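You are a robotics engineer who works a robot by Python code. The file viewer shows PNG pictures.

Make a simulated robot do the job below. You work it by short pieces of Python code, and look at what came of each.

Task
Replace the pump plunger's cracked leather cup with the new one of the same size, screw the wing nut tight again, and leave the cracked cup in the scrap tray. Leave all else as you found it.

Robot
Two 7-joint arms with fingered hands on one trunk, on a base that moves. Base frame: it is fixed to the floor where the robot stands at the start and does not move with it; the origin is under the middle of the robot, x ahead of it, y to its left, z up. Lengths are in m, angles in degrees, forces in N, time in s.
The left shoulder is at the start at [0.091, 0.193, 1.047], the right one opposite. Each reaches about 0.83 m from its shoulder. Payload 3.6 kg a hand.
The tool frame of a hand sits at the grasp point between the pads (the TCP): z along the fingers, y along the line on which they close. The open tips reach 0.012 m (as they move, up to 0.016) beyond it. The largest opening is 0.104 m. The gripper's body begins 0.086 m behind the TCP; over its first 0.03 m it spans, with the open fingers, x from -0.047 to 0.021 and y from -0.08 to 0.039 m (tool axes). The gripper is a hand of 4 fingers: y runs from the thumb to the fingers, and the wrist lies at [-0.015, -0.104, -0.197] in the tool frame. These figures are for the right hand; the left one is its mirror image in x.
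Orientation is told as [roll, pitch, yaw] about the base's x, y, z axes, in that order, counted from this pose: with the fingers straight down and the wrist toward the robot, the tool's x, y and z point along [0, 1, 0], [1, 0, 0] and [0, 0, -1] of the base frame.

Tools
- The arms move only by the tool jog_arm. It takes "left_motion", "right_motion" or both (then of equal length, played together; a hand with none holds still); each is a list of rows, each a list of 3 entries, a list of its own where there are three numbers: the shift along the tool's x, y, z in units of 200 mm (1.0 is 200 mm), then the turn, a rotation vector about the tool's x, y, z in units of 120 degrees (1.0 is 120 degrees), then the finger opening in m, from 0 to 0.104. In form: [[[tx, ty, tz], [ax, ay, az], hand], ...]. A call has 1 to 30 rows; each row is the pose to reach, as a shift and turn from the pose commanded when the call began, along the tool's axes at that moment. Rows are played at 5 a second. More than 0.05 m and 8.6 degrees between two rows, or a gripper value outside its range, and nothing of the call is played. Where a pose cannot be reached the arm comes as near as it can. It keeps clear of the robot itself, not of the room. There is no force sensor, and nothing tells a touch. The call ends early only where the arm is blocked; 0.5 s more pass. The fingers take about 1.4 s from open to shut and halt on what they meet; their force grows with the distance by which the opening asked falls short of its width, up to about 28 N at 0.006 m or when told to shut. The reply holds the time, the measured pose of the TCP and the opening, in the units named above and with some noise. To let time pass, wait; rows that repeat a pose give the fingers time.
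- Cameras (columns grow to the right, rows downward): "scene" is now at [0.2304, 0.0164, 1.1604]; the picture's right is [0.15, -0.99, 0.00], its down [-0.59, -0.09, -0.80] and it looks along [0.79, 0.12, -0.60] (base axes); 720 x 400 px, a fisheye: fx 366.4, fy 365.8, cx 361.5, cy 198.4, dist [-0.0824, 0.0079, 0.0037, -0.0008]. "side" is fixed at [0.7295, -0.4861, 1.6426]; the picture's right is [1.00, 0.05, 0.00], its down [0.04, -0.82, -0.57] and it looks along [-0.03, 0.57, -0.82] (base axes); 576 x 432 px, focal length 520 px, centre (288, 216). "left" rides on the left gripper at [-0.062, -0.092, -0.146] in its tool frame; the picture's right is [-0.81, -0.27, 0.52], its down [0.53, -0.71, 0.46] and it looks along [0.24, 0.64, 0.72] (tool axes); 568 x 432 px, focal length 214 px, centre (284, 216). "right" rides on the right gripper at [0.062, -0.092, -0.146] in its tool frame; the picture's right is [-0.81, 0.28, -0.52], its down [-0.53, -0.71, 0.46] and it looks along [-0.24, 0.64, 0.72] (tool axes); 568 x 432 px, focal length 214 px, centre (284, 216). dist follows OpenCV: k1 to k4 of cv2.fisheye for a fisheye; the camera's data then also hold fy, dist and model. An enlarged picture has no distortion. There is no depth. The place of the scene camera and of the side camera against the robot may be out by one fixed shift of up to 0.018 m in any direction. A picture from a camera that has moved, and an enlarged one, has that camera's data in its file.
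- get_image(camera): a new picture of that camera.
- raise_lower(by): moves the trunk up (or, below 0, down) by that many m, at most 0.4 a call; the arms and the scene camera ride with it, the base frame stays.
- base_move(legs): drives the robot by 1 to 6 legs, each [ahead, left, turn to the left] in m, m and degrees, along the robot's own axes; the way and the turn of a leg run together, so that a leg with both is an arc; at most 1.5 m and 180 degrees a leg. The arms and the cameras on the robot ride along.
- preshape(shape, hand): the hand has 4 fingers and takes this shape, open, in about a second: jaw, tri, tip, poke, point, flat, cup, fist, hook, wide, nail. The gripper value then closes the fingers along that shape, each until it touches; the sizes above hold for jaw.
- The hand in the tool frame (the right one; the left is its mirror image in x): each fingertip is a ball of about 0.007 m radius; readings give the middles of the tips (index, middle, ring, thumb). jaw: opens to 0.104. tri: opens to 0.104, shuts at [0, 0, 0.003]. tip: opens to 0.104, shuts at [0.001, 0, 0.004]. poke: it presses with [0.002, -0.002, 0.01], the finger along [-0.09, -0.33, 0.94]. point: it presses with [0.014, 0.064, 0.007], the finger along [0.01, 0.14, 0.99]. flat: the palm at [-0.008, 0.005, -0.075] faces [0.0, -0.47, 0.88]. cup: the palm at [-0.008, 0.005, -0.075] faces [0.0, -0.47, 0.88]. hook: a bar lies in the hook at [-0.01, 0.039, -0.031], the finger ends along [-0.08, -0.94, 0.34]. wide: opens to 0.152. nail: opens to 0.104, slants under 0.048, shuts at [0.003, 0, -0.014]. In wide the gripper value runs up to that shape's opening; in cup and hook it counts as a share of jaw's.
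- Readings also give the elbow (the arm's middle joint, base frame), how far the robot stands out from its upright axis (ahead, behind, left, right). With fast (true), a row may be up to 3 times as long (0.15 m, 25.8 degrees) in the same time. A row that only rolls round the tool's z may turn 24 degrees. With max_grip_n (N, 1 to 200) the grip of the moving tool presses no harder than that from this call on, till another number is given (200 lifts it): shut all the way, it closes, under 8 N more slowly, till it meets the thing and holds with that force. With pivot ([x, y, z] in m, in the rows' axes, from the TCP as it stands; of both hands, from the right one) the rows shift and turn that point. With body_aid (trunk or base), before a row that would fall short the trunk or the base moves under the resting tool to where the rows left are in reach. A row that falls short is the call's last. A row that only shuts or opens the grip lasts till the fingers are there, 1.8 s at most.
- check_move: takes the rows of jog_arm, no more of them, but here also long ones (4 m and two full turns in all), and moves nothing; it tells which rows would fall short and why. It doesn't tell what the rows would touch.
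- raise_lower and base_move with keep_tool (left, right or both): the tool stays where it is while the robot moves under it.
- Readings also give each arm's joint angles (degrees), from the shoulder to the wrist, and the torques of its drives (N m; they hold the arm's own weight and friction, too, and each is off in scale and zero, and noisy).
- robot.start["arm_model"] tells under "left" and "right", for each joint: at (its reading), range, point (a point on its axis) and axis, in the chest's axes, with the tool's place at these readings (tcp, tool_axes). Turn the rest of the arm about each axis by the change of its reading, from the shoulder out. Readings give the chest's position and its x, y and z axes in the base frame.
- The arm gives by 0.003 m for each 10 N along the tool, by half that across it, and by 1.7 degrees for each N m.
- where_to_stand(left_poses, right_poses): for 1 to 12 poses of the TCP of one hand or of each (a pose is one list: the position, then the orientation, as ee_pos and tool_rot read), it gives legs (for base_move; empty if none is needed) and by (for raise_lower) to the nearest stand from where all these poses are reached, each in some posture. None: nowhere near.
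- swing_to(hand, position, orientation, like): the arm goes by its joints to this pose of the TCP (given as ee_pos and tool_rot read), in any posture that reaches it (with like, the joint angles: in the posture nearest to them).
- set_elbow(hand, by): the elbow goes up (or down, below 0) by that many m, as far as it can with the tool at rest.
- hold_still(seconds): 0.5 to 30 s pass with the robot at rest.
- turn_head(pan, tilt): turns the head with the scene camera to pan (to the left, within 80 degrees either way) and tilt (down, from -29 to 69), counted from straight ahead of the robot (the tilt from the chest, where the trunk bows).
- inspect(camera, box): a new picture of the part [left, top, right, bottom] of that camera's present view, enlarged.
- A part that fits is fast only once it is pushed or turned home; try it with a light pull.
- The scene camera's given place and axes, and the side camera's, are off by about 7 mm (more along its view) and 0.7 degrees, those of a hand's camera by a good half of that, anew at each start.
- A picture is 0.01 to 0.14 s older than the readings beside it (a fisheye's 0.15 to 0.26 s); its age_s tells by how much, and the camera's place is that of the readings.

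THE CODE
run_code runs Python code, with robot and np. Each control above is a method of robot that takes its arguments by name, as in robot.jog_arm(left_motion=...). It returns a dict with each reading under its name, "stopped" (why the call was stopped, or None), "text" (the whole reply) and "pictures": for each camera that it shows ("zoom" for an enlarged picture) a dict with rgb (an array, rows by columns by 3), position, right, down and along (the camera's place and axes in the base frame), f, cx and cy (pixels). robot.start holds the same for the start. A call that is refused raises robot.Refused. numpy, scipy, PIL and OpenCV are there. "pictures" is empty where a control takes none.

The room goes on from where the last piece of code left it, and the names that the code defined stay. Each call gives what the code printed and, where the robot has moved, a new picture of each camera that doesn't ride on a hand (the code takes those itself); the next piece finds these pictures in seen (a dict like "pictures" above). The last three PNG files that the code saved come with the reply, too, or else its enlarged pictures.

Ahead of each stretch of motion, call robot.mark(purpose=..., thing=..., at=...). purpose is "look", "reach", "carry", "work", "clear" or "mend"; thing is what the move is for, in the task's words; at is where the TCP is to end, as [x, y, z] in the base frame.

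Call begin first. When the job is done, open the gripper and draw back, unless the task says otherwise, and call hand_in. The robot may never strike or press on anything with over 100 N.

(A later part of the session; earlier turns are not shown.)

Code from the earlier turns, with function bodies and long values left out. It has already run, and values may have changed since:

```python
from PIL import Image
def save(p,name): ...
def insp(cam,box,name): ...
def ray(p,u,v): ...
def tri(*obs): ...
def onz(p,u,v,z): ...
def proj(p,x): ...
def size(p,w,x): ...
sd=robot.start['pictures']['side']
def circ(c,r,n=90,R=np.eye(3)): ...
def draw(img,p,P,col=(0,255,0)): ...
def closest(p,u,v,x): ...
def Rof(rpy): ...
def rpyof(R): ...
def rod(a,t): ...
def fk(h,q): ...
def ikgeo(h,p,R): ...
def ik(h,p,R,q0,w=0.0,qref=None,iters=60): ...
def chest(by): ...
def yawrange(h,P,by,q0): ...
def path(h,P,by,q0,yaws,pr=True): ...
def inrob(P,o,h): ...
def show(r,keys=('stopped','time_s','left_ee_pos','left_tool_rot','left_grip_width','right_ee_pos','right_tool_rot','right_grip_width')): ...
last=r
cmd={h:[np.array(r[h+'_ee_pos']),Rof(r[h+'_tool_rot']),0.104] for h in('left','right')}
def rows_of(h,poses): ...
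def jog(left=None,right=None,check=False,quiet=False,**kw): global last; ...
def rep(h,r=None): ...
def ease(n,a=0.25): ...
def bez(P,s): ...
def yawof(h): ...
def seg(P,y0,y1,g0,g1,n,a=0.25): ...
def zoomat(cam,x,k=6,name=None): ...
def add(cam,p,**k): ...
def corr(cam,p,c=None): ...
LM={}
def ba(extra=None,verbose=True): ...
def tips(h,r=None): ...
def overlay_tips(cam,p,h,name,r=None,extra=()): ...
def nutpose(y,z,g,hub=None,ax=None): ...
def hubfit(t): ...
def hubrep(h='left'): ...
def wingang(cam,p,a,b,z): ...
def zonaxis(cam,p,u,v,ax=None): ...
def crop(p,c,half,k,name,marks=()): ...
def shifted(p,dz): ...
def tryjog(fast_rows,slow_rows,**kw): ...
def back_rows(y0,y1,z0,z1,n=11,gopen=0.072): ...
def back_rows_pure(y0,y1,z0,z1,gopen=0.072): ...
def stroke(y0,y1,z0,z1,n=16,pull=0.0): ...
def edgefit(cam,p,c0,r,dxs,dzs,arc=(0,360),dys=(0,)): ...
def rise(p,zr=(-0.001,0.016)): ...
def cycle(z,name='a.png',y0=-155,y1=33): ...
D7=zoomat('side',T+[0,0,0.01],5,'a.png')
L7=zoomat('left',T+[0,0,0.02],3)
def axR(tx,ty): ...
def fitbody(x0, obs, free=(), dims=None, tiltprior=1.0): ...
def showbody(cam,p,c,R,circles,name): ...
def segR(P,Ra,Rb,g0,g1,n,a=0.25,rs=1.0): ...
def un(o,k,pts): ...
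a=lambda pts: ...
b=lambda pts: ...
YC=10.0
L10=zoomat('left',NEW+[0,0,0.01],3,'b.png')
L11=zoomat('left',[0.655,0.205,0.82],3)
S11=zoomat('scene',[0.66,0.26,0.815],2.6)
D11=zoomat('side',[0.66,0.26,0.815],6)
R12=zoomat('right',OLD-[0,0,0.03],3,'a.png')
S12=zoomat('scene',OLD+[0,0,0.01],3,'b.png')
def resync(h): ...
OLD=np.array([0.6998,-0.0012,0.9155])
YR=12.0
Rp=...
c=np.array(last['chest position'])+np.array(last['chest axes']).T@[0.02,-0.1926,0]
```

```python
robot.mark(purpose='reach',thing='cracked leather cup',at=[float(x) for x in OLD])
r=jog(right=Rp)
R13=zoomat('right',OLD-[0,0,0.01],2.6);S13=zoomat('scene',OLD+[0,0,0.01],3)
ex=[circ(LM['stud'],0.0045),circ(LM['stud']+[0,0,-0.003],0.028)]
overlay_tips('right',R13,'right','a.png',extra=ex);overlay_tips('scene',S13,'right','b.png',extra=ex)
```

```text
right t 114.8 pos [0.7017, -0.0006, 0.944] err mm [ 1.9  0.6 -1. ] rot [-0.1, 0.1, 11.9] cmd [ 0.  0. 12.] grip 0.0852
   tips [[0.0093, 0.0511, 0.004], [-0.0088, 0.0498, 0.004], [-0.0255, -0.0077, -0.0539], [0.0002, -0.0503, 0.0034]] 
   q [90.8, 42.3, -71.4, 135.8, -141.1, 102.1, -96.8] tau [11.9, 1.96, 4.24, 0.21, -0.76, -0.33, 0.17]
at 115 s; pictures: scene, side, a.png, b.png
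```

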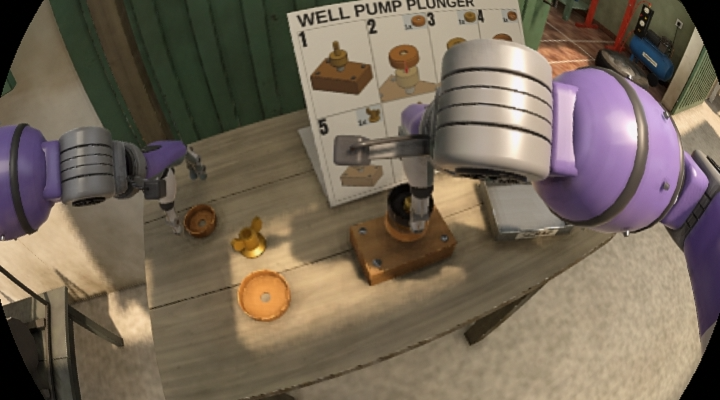

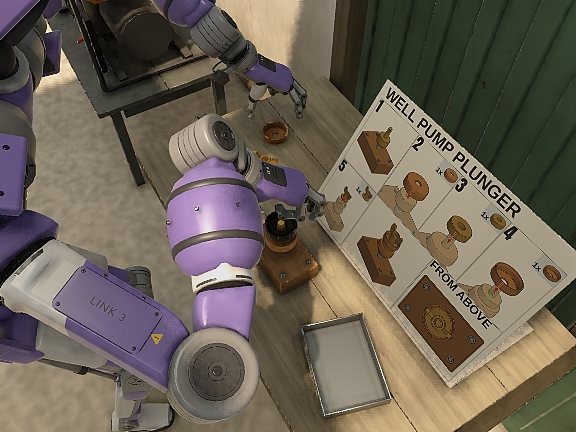

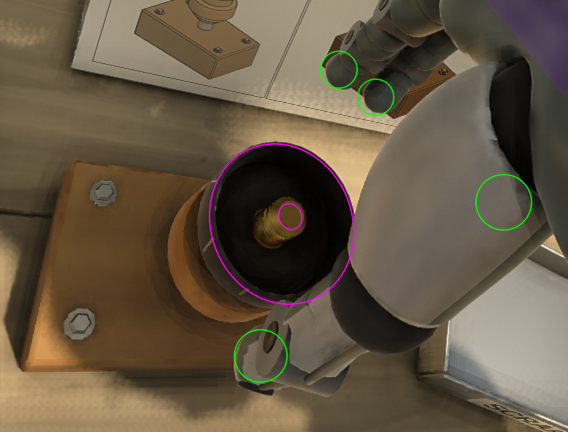

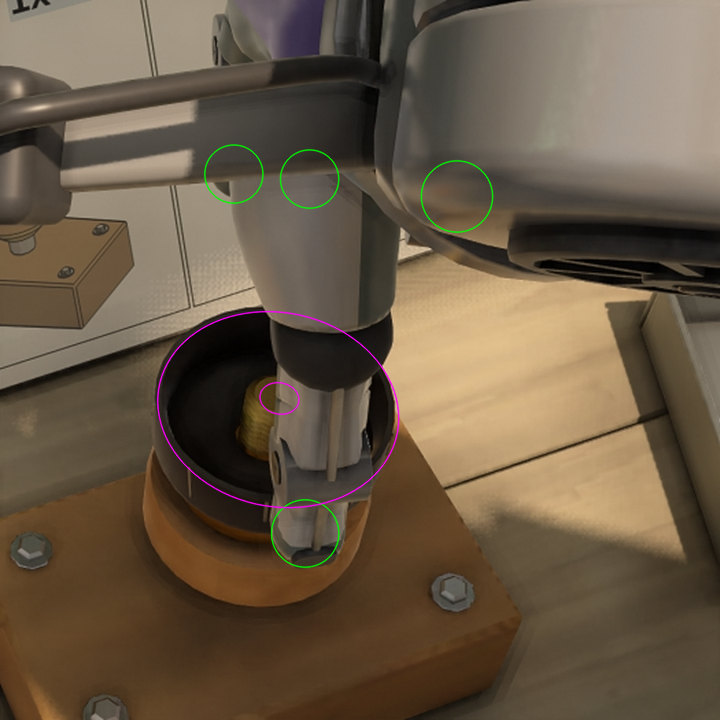

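```python
NEW=np.array([0.6677,0.3163,0.8165])
OLDc=OLD+[-0.001,0,0.0003]
Rp=seg([cmd['right'][0],OLDc],YR,YR,0.085,0.074,5)+[(OLDc,Rof([0,0,YR]),0.0)]
Lp=seg([cmd['left'][0],NEW+[0,0,0.02],NEW],YC,YC,0.085,0.074,5)+[(NEW,Rof([0,0,YC]),0.0)]
robot.mark(purpose='reach',thing='cracked leather cup and new leather cup',at=[float(x) for x in OLDc])
r=jog(Lp,Rp,max_grip_n=8);hubrep('left');hubrep('right')
R14=zoomat('right',OLD,2.6,'a.png');L14=zoomat('left',NEW,2.6,'b.png');D14=zoomat('side',NEW,6,'c.png');r14=last
```

```text
left t 117.7 pos [0.669, 0.3157, 0.8147] err mm [ 1.3 -0.6 -1.8] rot [0.1, 0.0, 10.0] cmd [ 0.  0. 10.] grip 0.0541
   tips [[-0.009, 0.0322, 0.0041], [0.0088, 0.0298, 0.0033], [0.0243, -0.007, -0.0549], [0.0, -0.038, 0.0025]] 
   q [116.5, 59.9, -124.1, 117.5, 28.4, -47.2, 84.4] tau [11.42, 0.21, 6.22, 1.48, -0.43, -0.04, 0.01]
right t 117.7 pos [0.7016, 0.0002, 0.9169] err mm [2.8 1.4 1.1] rot [-0.1, 0.1, 11.9] cmd [ 0.  0. 12.] grip 0.0498
   tips [[0.0099, 0.0305, 0.0043], [-0.0085, 0.0307, 0.0031], [-0.0251, -0.0068, -0.0568], [0.001, -0.0358, 0.0031]] 
   q [87.7, 42.8, -74.5, 134.5, -146.2, 98.8, -96.5] tau [11.81, 2.82, 4.13, 0.36, -0.77, -0.26, 0.21]
   circle in tool [-4.7 -2.9] r 35.4 in base [0.6669 0.3106 0.8147]
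   circle in tool [ 0.3 -2. ] r 33.8 in base [0.6996 0.0001 0.9169]
at 118 s; pictures: scene, side, a.png, b.png, c.png
```

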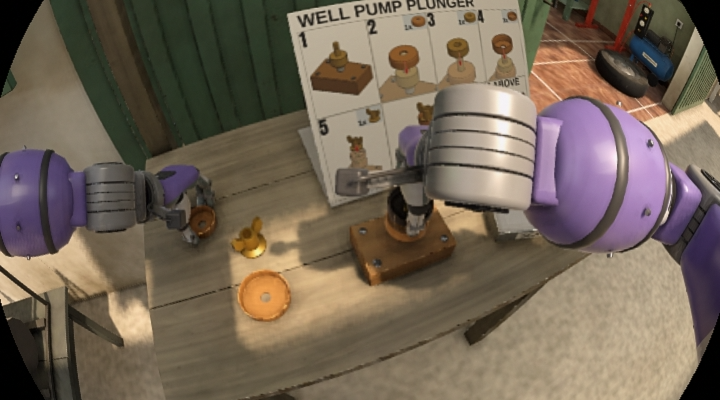

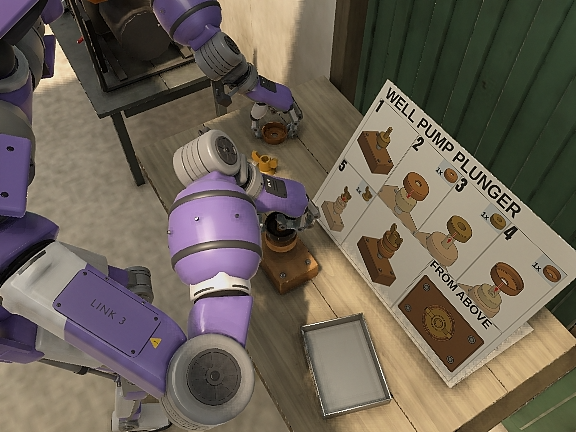

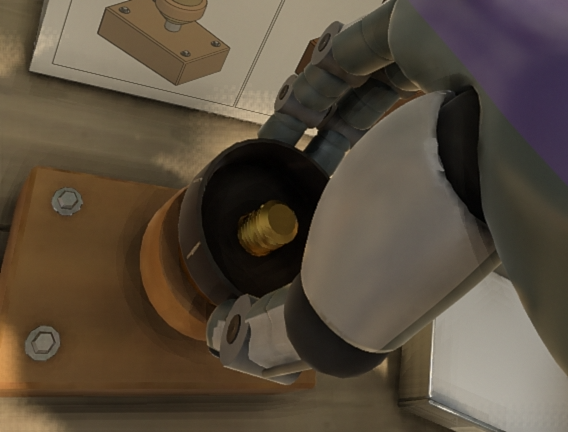

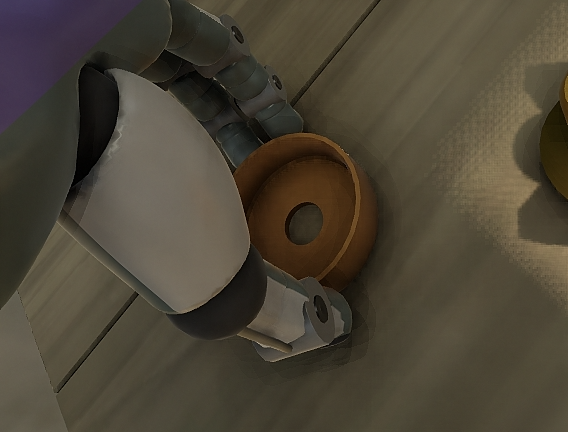

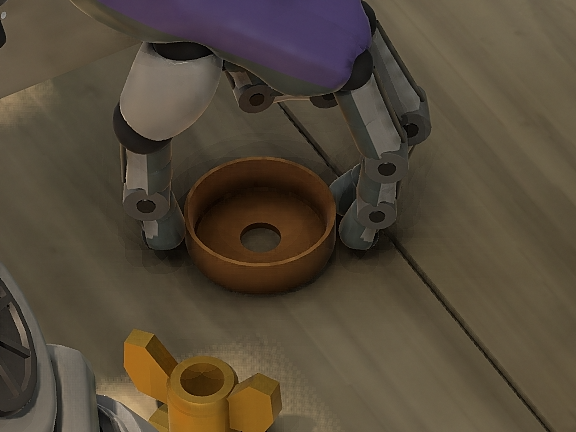

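```python
q=corr('side',sd);TC=np.array([onz(q,u,v,0.826) for u,v in((300,327),(362,314),(392,399),(323,416))]);print(TC,TC.mean(0))
TR=TC.mean(0)
p0=cmd['right'][0].copy();Rr=cmd['right'][1]
up=[(p0+[0,0,dz],Rr,0.0) for dz in(0.003,0.009,0.017,0.026,0.036)]
HOV=np.array([TR[0]+0.008,TR[1]-0.025,0.875])
go=seg([up[-1][0],up[-1][0]+[0.02,-0.02,0.035],[0.80,-0.16,0.97],HOV],YR,30,0,0,13,0.2)
jog(right=up+go,check=True)
robot.mark(purpose='carry',thing='cracked leather cup',at=[float(x) for x in HOV])
Lhold=[(cmd['left'][0].copy(),cmd['left'][1],0.0)]
r=jog(Lhold,up);hubrep('left');hubrep('right')
R15=zoomat('right',OLD,2.6,'a.png');D15=zoomat('side',NEW,6,'c.png');S15=zoomat('scene',OLD,3,'b.png')
```

```text
[[ 0.7402 -0.1459  0.826 ]
 [ 0.8445 -0.1169  0.826 ]
 [ 0.8866 -0.2565  0.826 ]
 [ 0.7806 -0.2873  0.826 ]] [ 0.8129 -0.2017  0.826 ]
every row is in reach
right fingertips at the last pose, as now bent (base frame): [[0.845, -0.203, 0.871], [0.854, -0.219, 0.871], [0.829, -0.251, 0.932], [0.793, -0.244, 0.872]]
left t 119.2 pos [0.669, 0.3157, 0.8145] err mm [ 1.3 -0.6 -2. ] rot [0.1, 0.0, 10.0] cmd [ 0.  0. 10.] grip 0.0474
   tips [[-0.009, 0.0279, 0.0038], [0.0088, 0.0285, 0.004], [0.0254, -0.0057, -0.0645], [-0.0002, -0.0358, 0.0033]] 
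   q [116.5, 59.9, -124.1, 117.5, 28.4, -47.2, 84.4] tau [11.76, 0.21, 6.23, 1.62, -0.47, -0.03, 0.01]
right t 119.2 pos [0.7022, 0.0002, 0.951] err mm [ 3.4  1.4 -0.8] rot [-0.1, 0.1, 11.9] cmd [ 0.  0. 12.] grip 0.0478
   tips [[0.0088, 0.0301, 0.0036], [-0.0092, 0.0301, 0.0033], [-0.0255, -0.0049, -0.0658], [0.001, -0.0358, 0.0031]] 
   q [91.6, 42.2, -70.9, 136.0, -140.0, 102.6, -96.8] tau [11.89, 1.82, 4.21, 0.01, -0.72, -0.19, 0.25]
   circle in tool [ 1.  -3.2] r 32.6 in base [0.6657 0.3161 0.8145]
   circle in tool [-0.2 -2.2] r 33.6 in base [ 0.7    -0.0005  0.951 ]
at 119 s; pictures: scene, side, a.png, c.png, b.png
```

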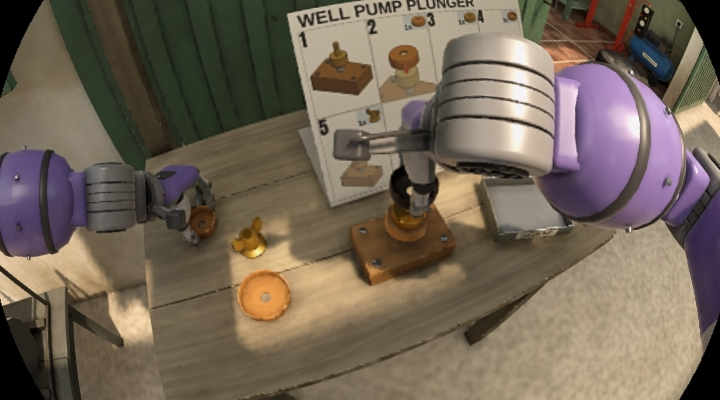

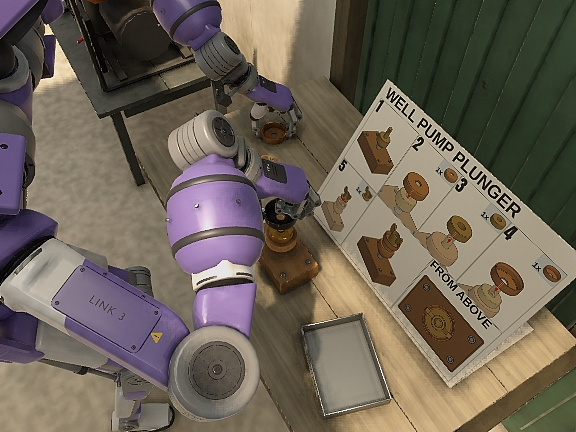

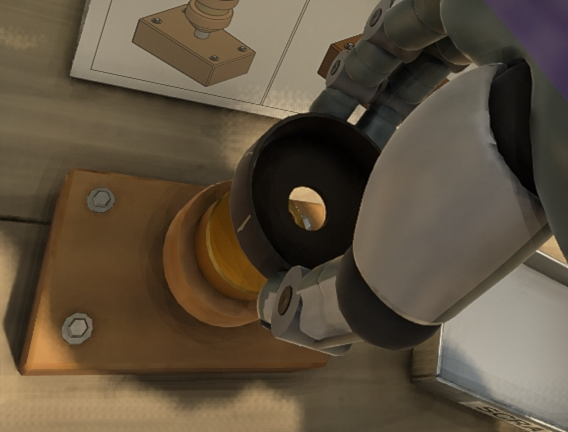

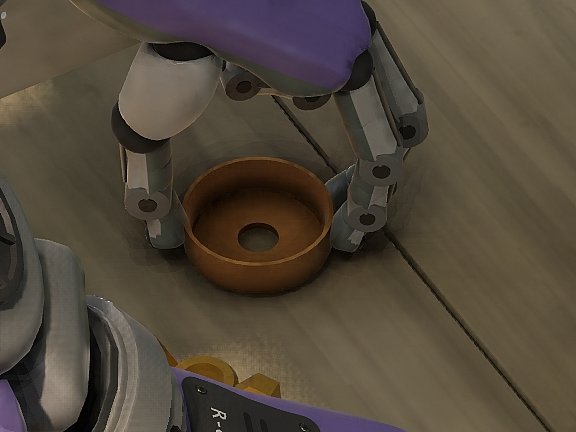

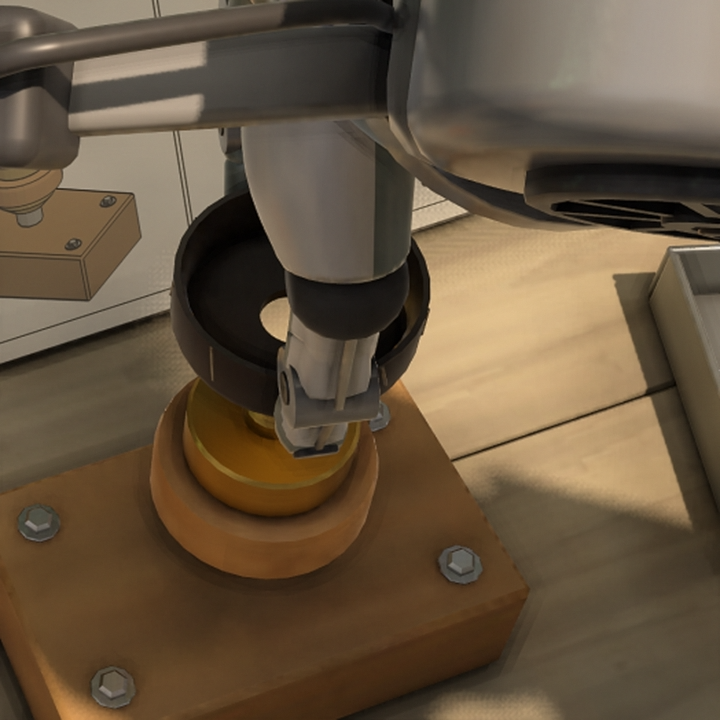

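```python
ST=LM['stud'].copy();YP=30.0
Rl=Rof([0,0,YP]);pe=np.r_[ST[:2],0.948]-Rl@np.array([0.0007,-0.003,0])
p0=cmd['left'][0].copy()
Lp=seg([p0,p0+[0,0,0.14],[0.675,0.26,1.0],[pe[0],pe[1]+0.03,1.02],pe+[0,0,0.04],pe],YC,YP,0,0,20,0.2)
jog(Lp,go,check=True)
print(np.round([p for p,_,_ in Lp],3))
robot.mark(purpose='carry',thing='new leather cup',at=[float(x) for x in pe])
r=jog(Lp,go);hubrep('left');hubrep('right');r16=last
L16=zoomat('left',ST+[0,0,0.005],3.5,'a.png');D16=zoomat('side',ST+[0,0,0.005],6,'b.png');S16=zoomat('scene',ST,4,'c.png');R16=zoomat('right',ST,5)
```

```text
every row is in reach
left fingertips at the last pose, as now bent (base frame): [[0.732, 0.006, 0.944], [0.723, 0.022, 0.944], [0.685, 0.018, 1.012], [0.672, -0.018, 0.945]]
right fingertips at the last pose, as now bent (base frame): [[0.845, -0.203, 0.871], [0.854, -0.219, 0.871], [0.831, -0.25, 0.94], [0.793, -0.244, 0.872]]
[[ 0.668  0.316  0.828]
 [ 0.668  0.315  0.847]
 [ 0.668  0.311  0.873]
 [ 0.67   0.301  0.902]
 [ 0.672  0.286  0.926]
 [ 0.674  0.265  0.946]
 [ 0.677  0.24   0.962]
 [ 0.68   0.212  0.975]
 [ 0.684  0.181  0.984]
 [ 0.688  0.15   0.99 ]
 [ 0.691  0.119  0.994]
 [ 0.694  0.089  0.995]
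 [ 0.697  0.063  0.993]
 [ 0.699  0.041  0.989]
 [ 0.701  0.023  0.983]
 [ 0.702  0.011  0.975]
 [ 0.703  0.003  0.965]
 [ 0.703  0.001  0.957]
 [ 0.703 -0.     0.951]
 [ 0.703 -0.     0.948]]
left t 123.6 pos [0.7037, -0.0006, 0.949] err mm [ 0.8 -0.3  1. ] rot [0.3, 0.1, 29.8] cmd [ 0.  0. 30.] grip 0.0469
   tips [[-0.009, 0.0279, 0.0038], [0.0088, 0.0285, 0.004], [0.0252, -0.0039, -0.0662], [-0.0012, -0.0361, 0.003]] 
   q [128.6, 0.4, -106.0, 108.2, 65.1, -91.8, 124.5] tau [13.68, 1.22, 6.38, -0.65, -0.62, -0.49, 0.06]
right t 123.6 pos [0.8236, -0.2259, 0.8755] err mm [2.7 0.8 0.5] rot [0.0, 0.1, 29.8] cmd [ 0.  0. 30.] grip 0.0478
   tips [[0.0088, 0.0301, 0.0036], [-0.0092, 0.0301, 0.0033], [-0.0255, -0.0049, -0.0658], [0.001, -0.0358, 0.0031]] 
   q [80.4, 80.2, -69.1, 109.6, -114.1, 42.1, -158.3] tau [9.06, 10.23, 5.04, -0.49, -0.11, -0.79, 0.22]
   circle in tool [ 1.  -3.4] r 32.8 in base [ 0.7003 -0.0014  0.949 ]
   circle in tool [-0.2 -2.2] r 33.6 in base [ 0.8218 -0.2272  0.8755]
at 124 s; pictures: scene, side, a.png, b.png, c.png
```

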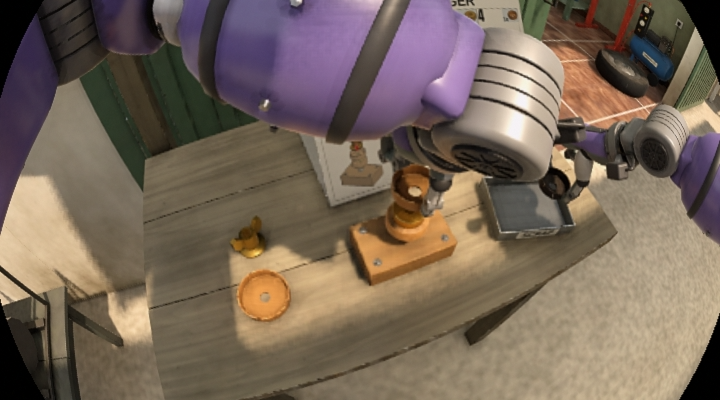

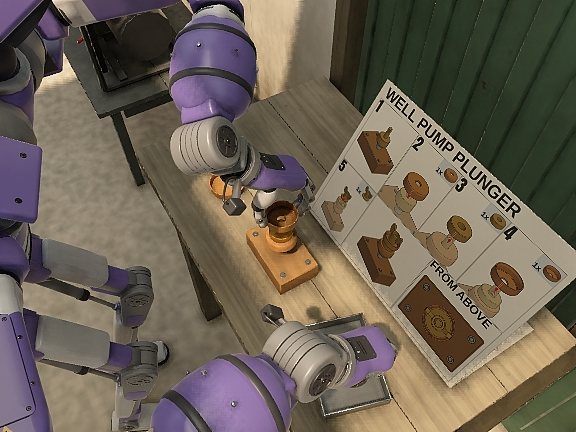

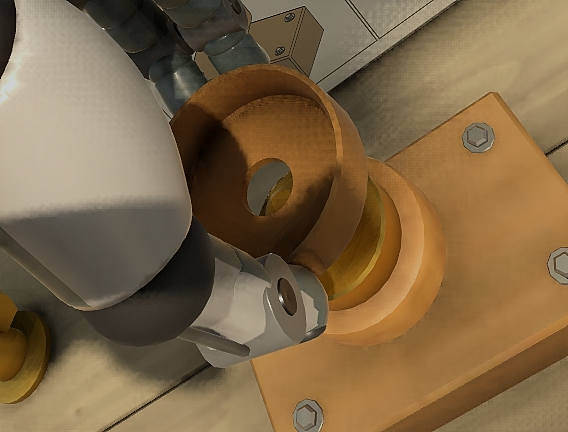

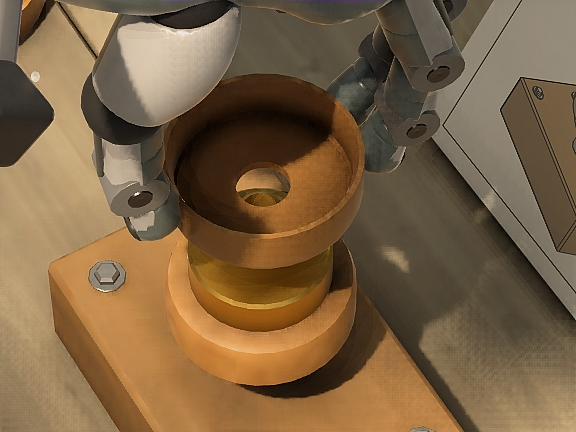

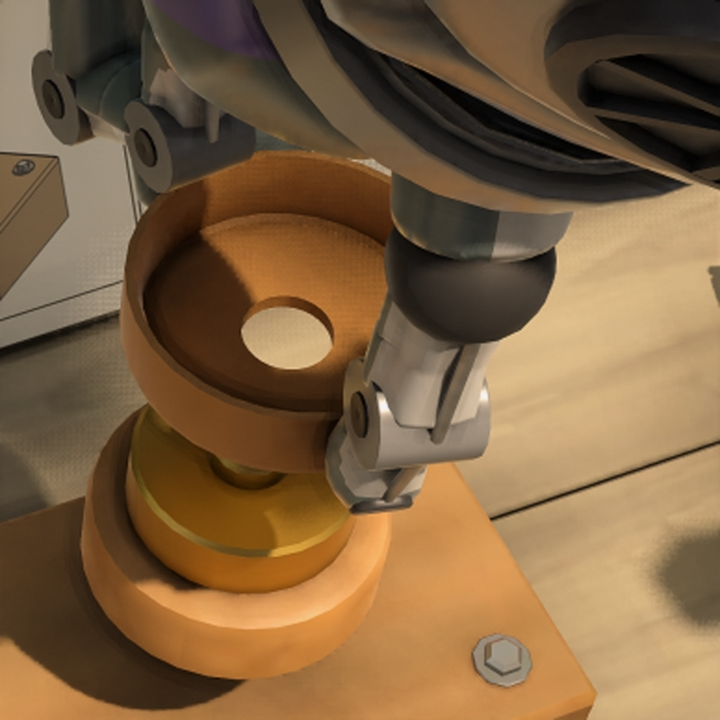

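```python
def anchor(cam,p,**k):
    q=corr(cam,p);d=np.array([np.array(uv)-proj(q,LM[n]) for n,uv in k.items()]);print(cam,'anchor px',np.round(d,1).tolist())
    p=dict(p);m=d.mean(0);p['cx']+=m[0];p['cy']+=m[1];return p
La=anchor('left',L16,FR=(478,136),NL=(308,415),NR=(563,264));Da=anchor('side',D16,NL=(107,274));Sa=anchor('scene',S16,NR=(502,656))
print(tri((corr('left',La),269,187),(corr('side',Da),263,184),(corr('scene',Sa),288,332)))
print(tri((corr('side',Da),263,184),(corr('scene',Sa),288,332)),ST)
CD={'rim':0.013,'ro':0.028}
obs=[('left',La,(0,0),[(269,187)]),('side',Da,(0,0),[(263,184)]),('scene',Sa,(0,0),[(288,332)]),
('side',Da,('rim','ro'),[(264,74),(365,155),(264,238),(164,155)]),('scene',Sa,('rim','ro'),[(124,270),(290,412),(290,150)]),('left',La,('rim','ro'),[(268,64),(342,150),(290,262)])]
cc,Rcup,CD=fitbody([0.7,0,0.938],obs,dims=CD,free=('rim','ro'))
CC=[(0,.007),(CD['rim'],CD['ro']),(-0.003,.027)]
def showb(cam,p,c,R,circles,name,extra=()):
    q=corr(cam,p);img=p['rgb'].copy()
    for dz,r in circles:draw(img,q,circ(c+R@[0,0,dz],r,90,R))
    for P in extra:draw(img,q,P,(255,0,255))
    save(img,name)
ex=[circ(ST,0.0045),circ([ST[0],ST[1],0.902],0.021)]
showb('left',La,cc,Rcup,CC,'a.png',ex);showb('side',Da,cc,Rcup,CC,'b.png',ex);showb('scene',Sa,cc,Rcup,CC,'c.png',ex)
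```

```text
left anchor px [[0.4, -1.7], [2.5, -3.1], [-3.1, -2.0]]
side anchor px [[0.4, 0.9]]
scene anchor px [[-5.1, -4.0]]
(array([ 0.7014, -0.0039,  0.9361]), [0.0009894377978046734, 0.0005206155336743149, 0.0005162256277227849])
(array([ 0.7015, -0.0036,  0.9367]), [1.2203186040264311e-05, 1.2203186040170656e-05]) [ 0.7    -0.0012  0.9213]
pos [ 0.7015 -0.0037  0.9359] axis [ 0.018  -0.0015  0.9998] tilt deg 1.0 rms mm 0.52 {'rim': np.float64(0.0146), 'ro': np.float64(0.0277)}
at 124 s; pictures: a.png, b.png, c.png
```

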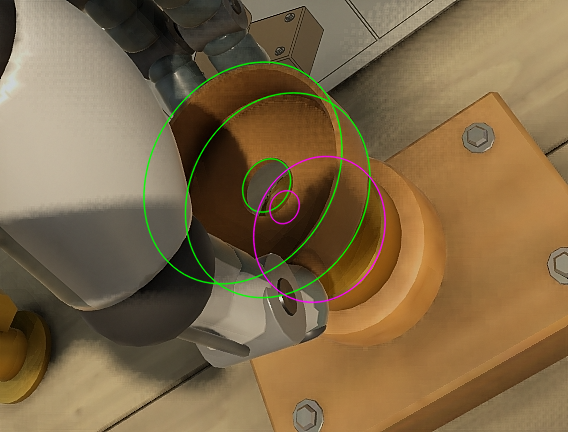

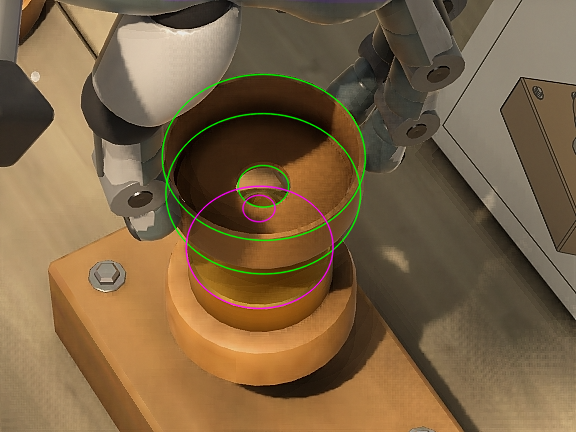

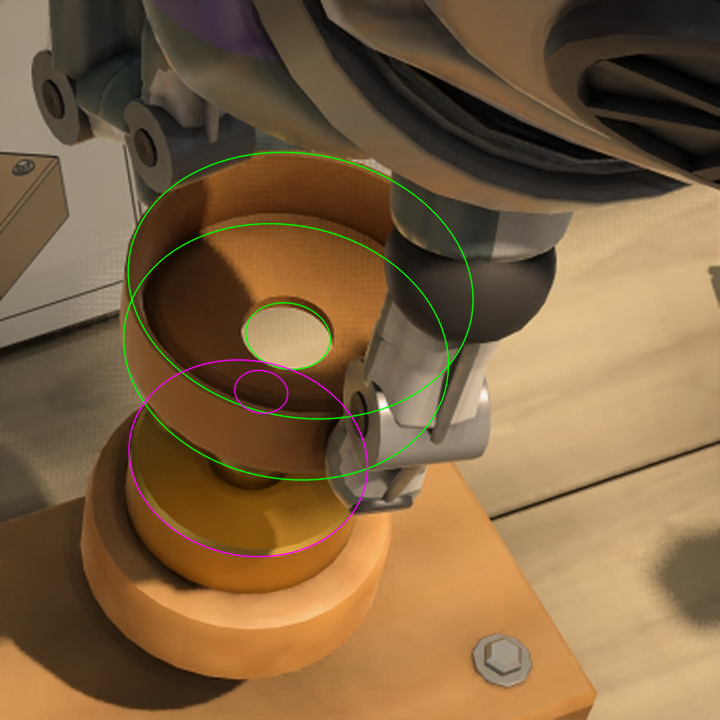

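```python
p0=cmd['left'][0].copy();Rl=cmd['left'][1];d=np.array([-0.0014,0.0026,0])
robot.mark(purpose='carry',thing='new leather cup',at=[float(x) for x in p0+d+[0,0,-0.031]])
r=jog([(p0+d*s+[0,0,dz],Rl,0.0) for s,dz in((0.6,-0.002),(1,-0.006),(1,-0.011),(1,-0.015),(1,-0.017))])
L17=zoomat('left',ST,4,'a.png');D17=zoomat('side',ST,6,'b.png');S17=zoomat('scene',ST,4,'c.png')
```

```text
left t 125.0 pos [0.702, 0.003, 0.9307] err mm [ 0.5  0.7 -0.3] rot [0.3, 0.2, 29.8] cmd [ 0.  0. 30.] grip 0.0469
   tips [[-0.009, 0.0279, 0.0038], [0.0088, 0.0285, 0.004], [0.0252, -0.0039, -0.0662], [-0.0012, -0.0361, 0.003]] 
   q [125.8, 0.2, -108.7, 108.0, 62.3, -90.4, 126.0] tau [13.7, 1.4, 6.35, -0.15, -0.56, -0.42, 0.04]
at 125 s; pictures: scene, side, a.png, b.png, c.png
```

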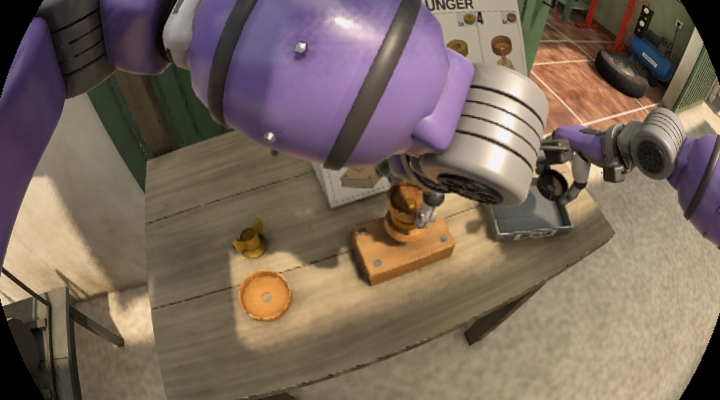

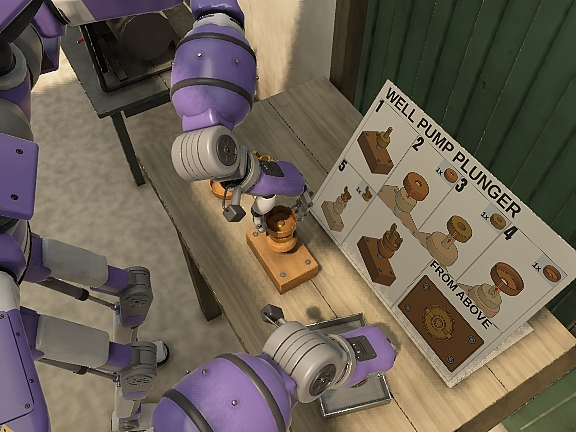

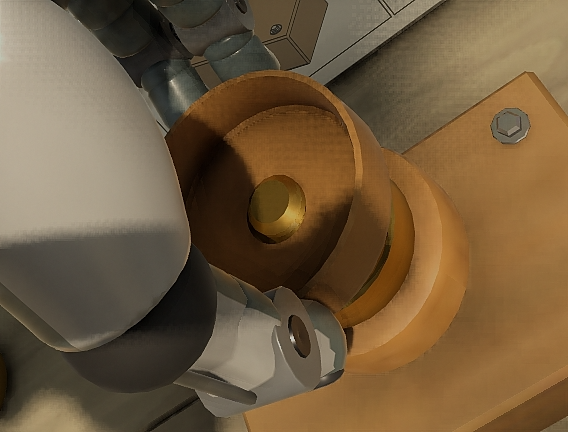

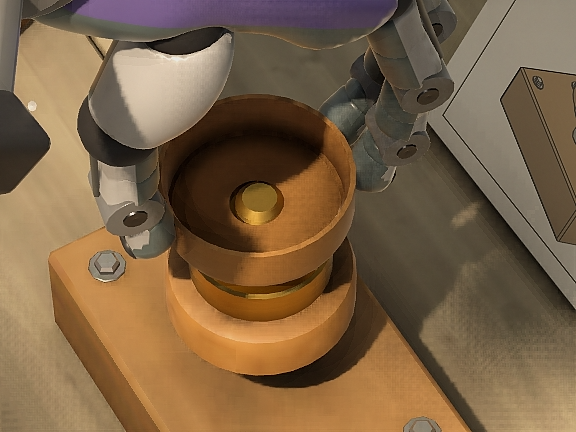

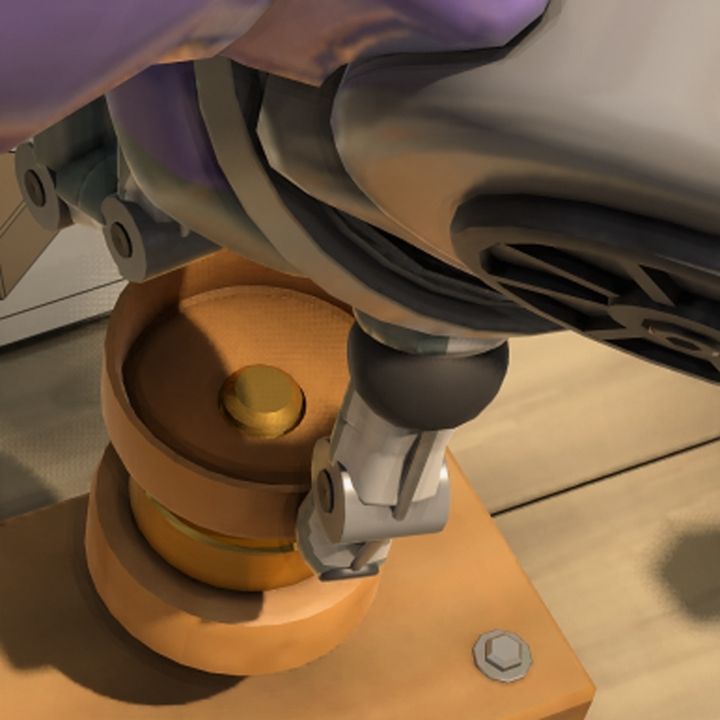

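```python
p0=cmd['left'][0].copy();Rl=cmd['left'][1];d=np.array([0.0005,-0.0002,0])
r=jog([(p0+d+[0,0,dz],Rl,0.0) for dz in(-0.004,-0.009,-0.013,-0.0155)])
L17=zoomat('left',ST,4,'a.png');D17=zoomat('side',ST,6,'b.png');S17=zoomat('scene',ST,4,'c.png')
NUT=LM['nut'].copy();YN=66.0
p0=cmd['left'][0].copy()
ph=NUT+[0,0,0.045]
out=[(p0,Rl,0.076)]+seg([p0,p0+[0,0,0.09],[0.69,0.10,0.99],[NUT[0],NUT[1],0.97],ph],YP,YN,0.076,0.05,14,0.2)
jog(out+[(NUT-[0,0,0.005],Rof([0,0,YN]),0.04)],check=True)
print(np.round([p for p,_,_ in out],3))
```

```text
left t 126.2 pos [0.7031, 0.0012, 0.9171] err mm [ 1.1 -0.9  1.6] rot [0.2, 0.1, 29.8] cmd [ 0.  0. 30.] grip 0.0469
   tips [[-0.009, 0.0279, 0.0038], [0.0093, 0.0268, 0.0035], [0.0252, -0.0039, -0.0662], [-0.0009, -0.0368, 0.0027]] 
   q [124.1, -0.3, -110.0, 107.1, 60.5, -89.8, 126.6] tau [12.0, 0.73, 5.12, -0.14, -0.23, -0.21, 0.02]
every row is in reach
left fingertips at the last pose, as now bent (base frame): [[0.673, 0.238, 0.827], [0.657, 0.244, 0.827], [0.629, 0.222, 0.897], [0.64, 0.182, 0.828]]
[[0.702 0.002 0.916]
 [0.702 0.003 0.925]
 [0.701 0.006 0.942]
 [0.7   0.017 0.96 ]
 [0.697 0.033 0.972]
 [0.693 0.055 0.978]
 [0.688 0.079 0.98 ]
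 [0.682 0.105 0.977]
 [0.676 0.132 0.971]
 [0.67  0.158 0.961]
 [0.664 0.18  0.947]
 [0.659 0.199 0.93 ]
 [0.655 0.211 0.908]
 [0.654 0.215 0.89 ]
 [0.654 0.215 0.881]]
at 126 s; pictures: scene, side, a.png, b.png, c.png
```

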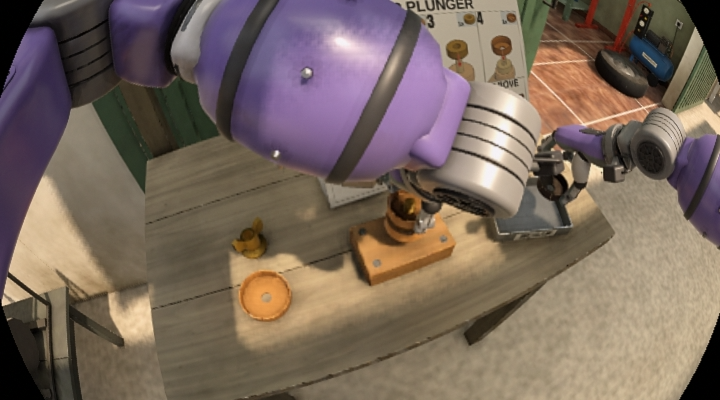

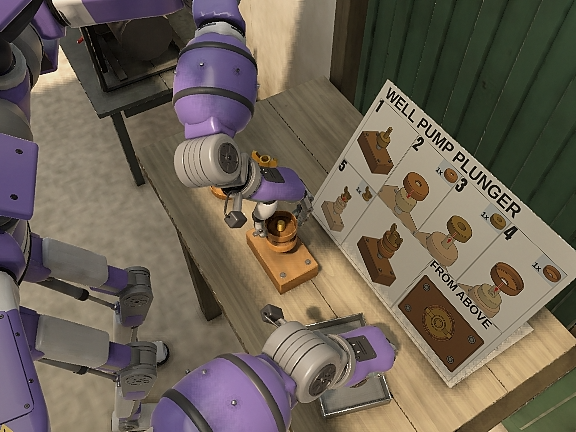

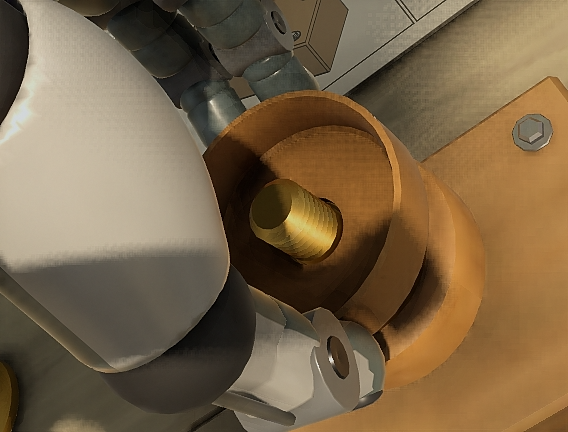

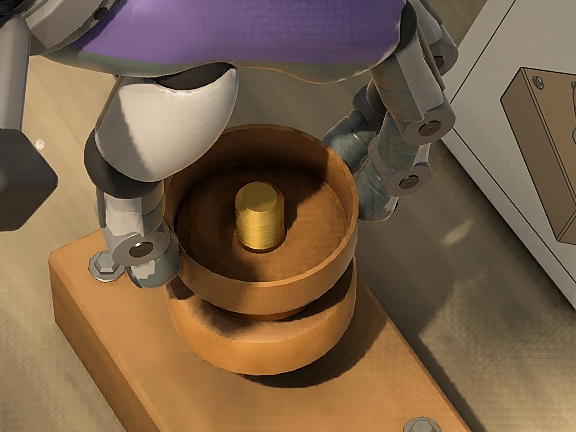

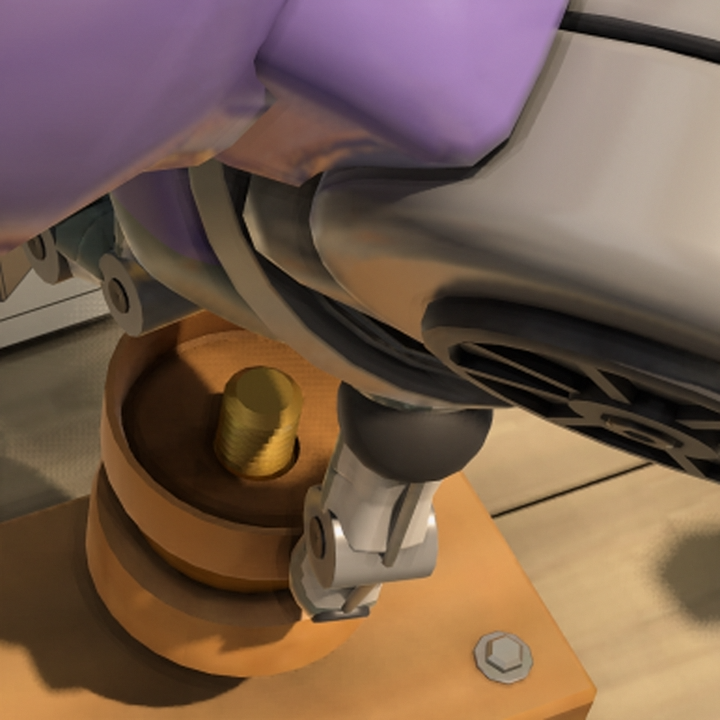

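```python
robot.mark(purpose='reach',thing='wing nut',at=[float(x) for x in NUT-[0,0,0.006]])
r=jog(out);r18=last
L18=zoomat('left',NUT,3.5,'a.png');D18=zoomat('side',ST,6,'b.png');S18=zoomat('scene',ST-[0,0,0.02],4,'c.png')
print(proj(corr('left',L18),NUT))
```

```text
left t 130.7 pos [0.6553, 0.2156, 0.8803] err mm [ 1.7  0.1 -0.3] rot [0.2, 0.0, 66.0] cmd [ 0.  0. 66.] grip 0.0496
   tips [[-0.0092, 0.0321, 0.0041], [0.0091, 0.0329, 0.0041], [0.0257, -0.0076, -0.0559], [0.0001, -0.0321, 0.0032]] 
   q [123.2, 28.9, -117.1, 121.5, 60.7, -97.6, 146.9] tau [13.59, -0.41, 5.58, 0.97, -0.47, -0.6, 0.09]
[274.8892 204.6172]
at 131 s; pictures: scene, side, a.png, b.png, c.png
```

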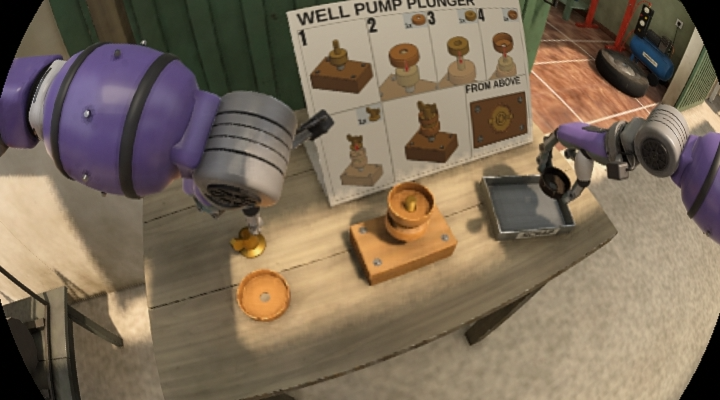

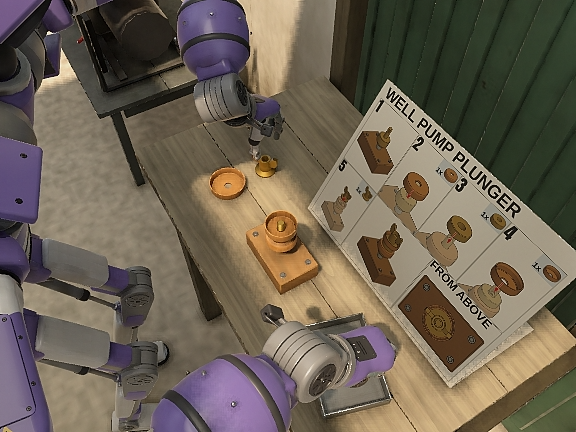

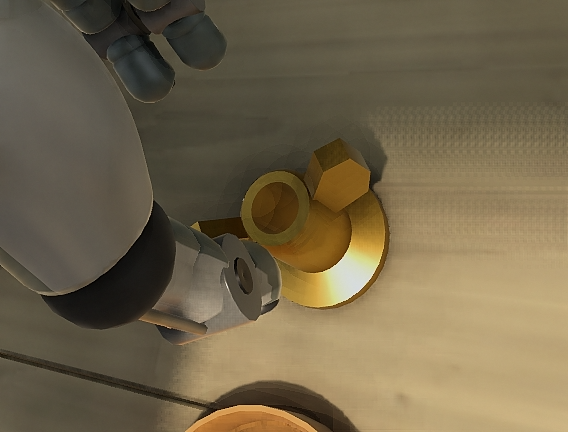

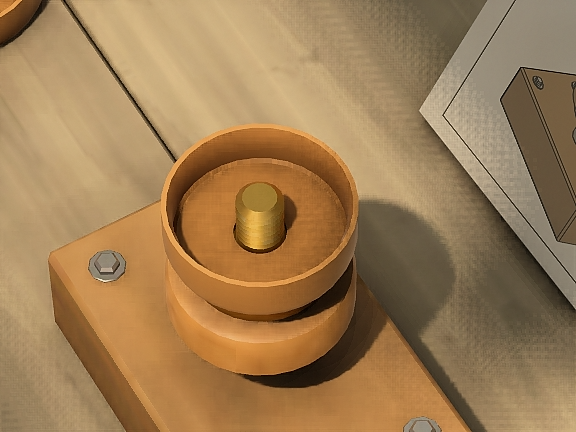

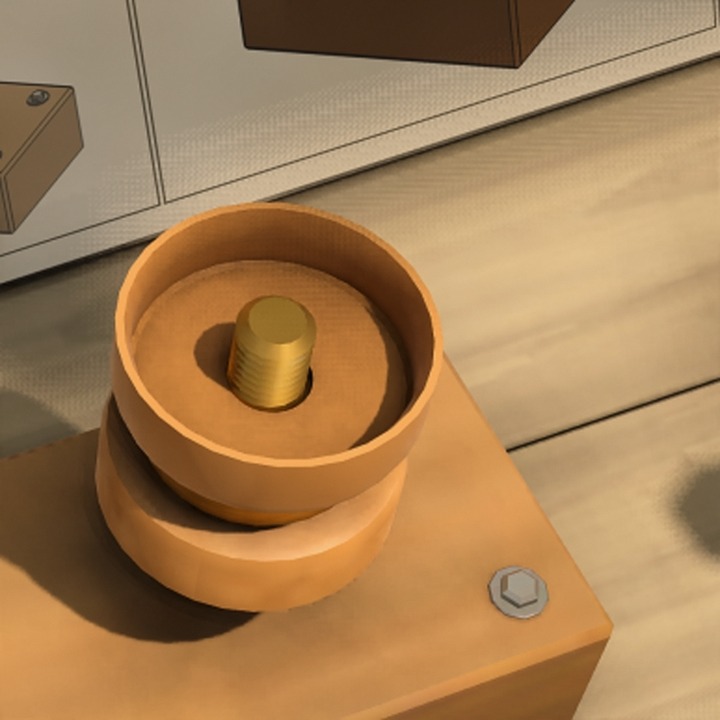

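```python
nx=onz(corr('left',L18),274,208,NUT[2]);print(nx)
wingang('left',L18,(333,153),(208,229),NUT[2]+0.011)
ng=(nx+NUT)/2
Rn=Rof([0,0,YN]);pg=np.r_[ng[:2],NUT[2]-0.0065]-Rn@[0,-0.001,0]+[-0.0013,0,0]
P=seg([cmd['left'][0],np.r_[pg[:2],0.86],pg],YN,YN,0.05,0.036,5)+[(pg,Rn,0.0)]+[(pg,Rn,0.0)]*3
r=jog(P,max_grip_n=7);hubrep()
L19=zoomat('left',NUT,4,'a.png');D19=zoomat('side',NUT,6,'b.png')
```

```text
[0.6527 0.215  0.8356]
wing dir 157.7 span 0.042 mid [0.6562 0.2128 0.8466]
left t 134.3 pos [0.6534, 0.2161, 0.8293] err mm [ 1.1 -0.   0.2] rot [0.2, 0.0, 66.0] cmd [ 0.  0. 66.] grip 0.0161
   tips [[-0.0086, 0.0122, 0.0052], [0.0089, 0.0121, 0.0038], [0.0251, -0.0054, -0.0633], [0.0004, -0.0202, 0.0028]] 
   q [115.8, 27.0, -120.7, 116.8, 53.6, -94.2, 148.9] tau [14.04, 0.26, 5.67, 1.37, -0.41, -0.52, 0.12]
   circle in tool [ 0.1 -2.8] r 17.4 in base [0.6522 0.2135 0.8293]
at 134 s; pictures: scene, side, a.png, b.png
```

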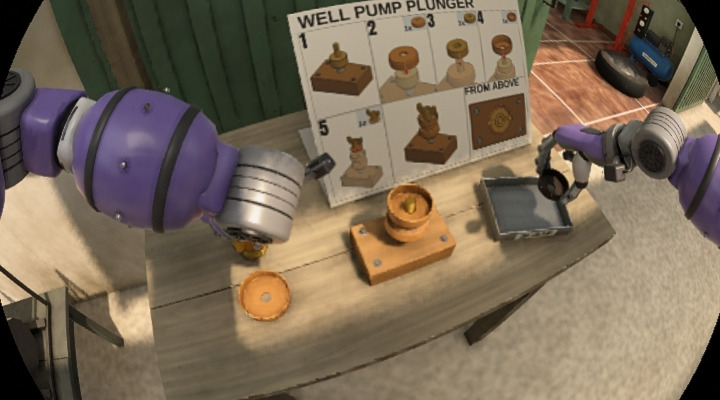

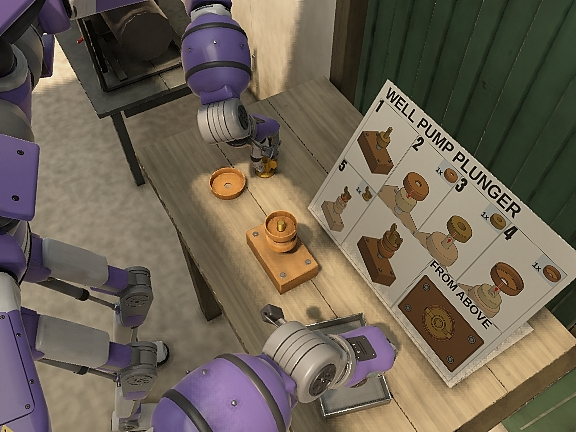

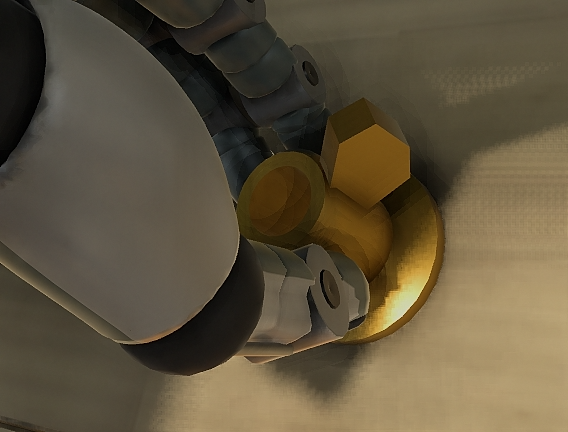

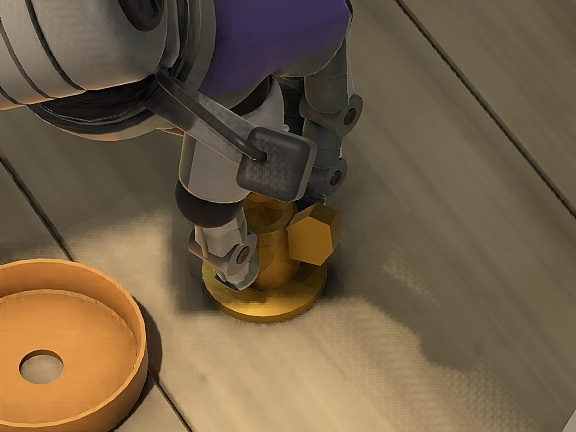

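```python
p0=cmd['left'][0].copy()
robot.mark(purpose='carry',thing='wing nut',at=[float(ST[0]),float(ST[1]),0.945])
r=jog([(p0+[0,0,dz],Rn,0.0) for dz in(0.003,0.008,0.014,0.02)]);hubrep()
L20=zoomat('left',NUT+[0,0,0.02],4,'a.png');D20=zoomat('side',NUT,6,'b.png')
```

```text
left t 135.6 pos [0.6516, 0.2166, 0.8492] err mm [-0.7  0.5  0.1] rot [0.2, 0.0, 66.0] cmd [ 0.  0. 66.] grip 0.0162
   tips [[-0.0083, 0.0127, 0.0034], [0.0079, 0.0131, 0.0034], [0.0251, -0.004, -0.0652], [0.0004, -0.0202, 0.0028]] 
   q [118.6, 27.7, -120.0, 119.0, 56.1, -95.2, 148.7] tau [14.78, 0.55, 5.93, 1.13, -0.45, -0.79, 0.07]
   circle in tool [ 0.2 -2.7] r 17.5 in base [0.6504 0.2142 0.8492]
at 136 s; pictures: scene, side, a.png, b.png
```

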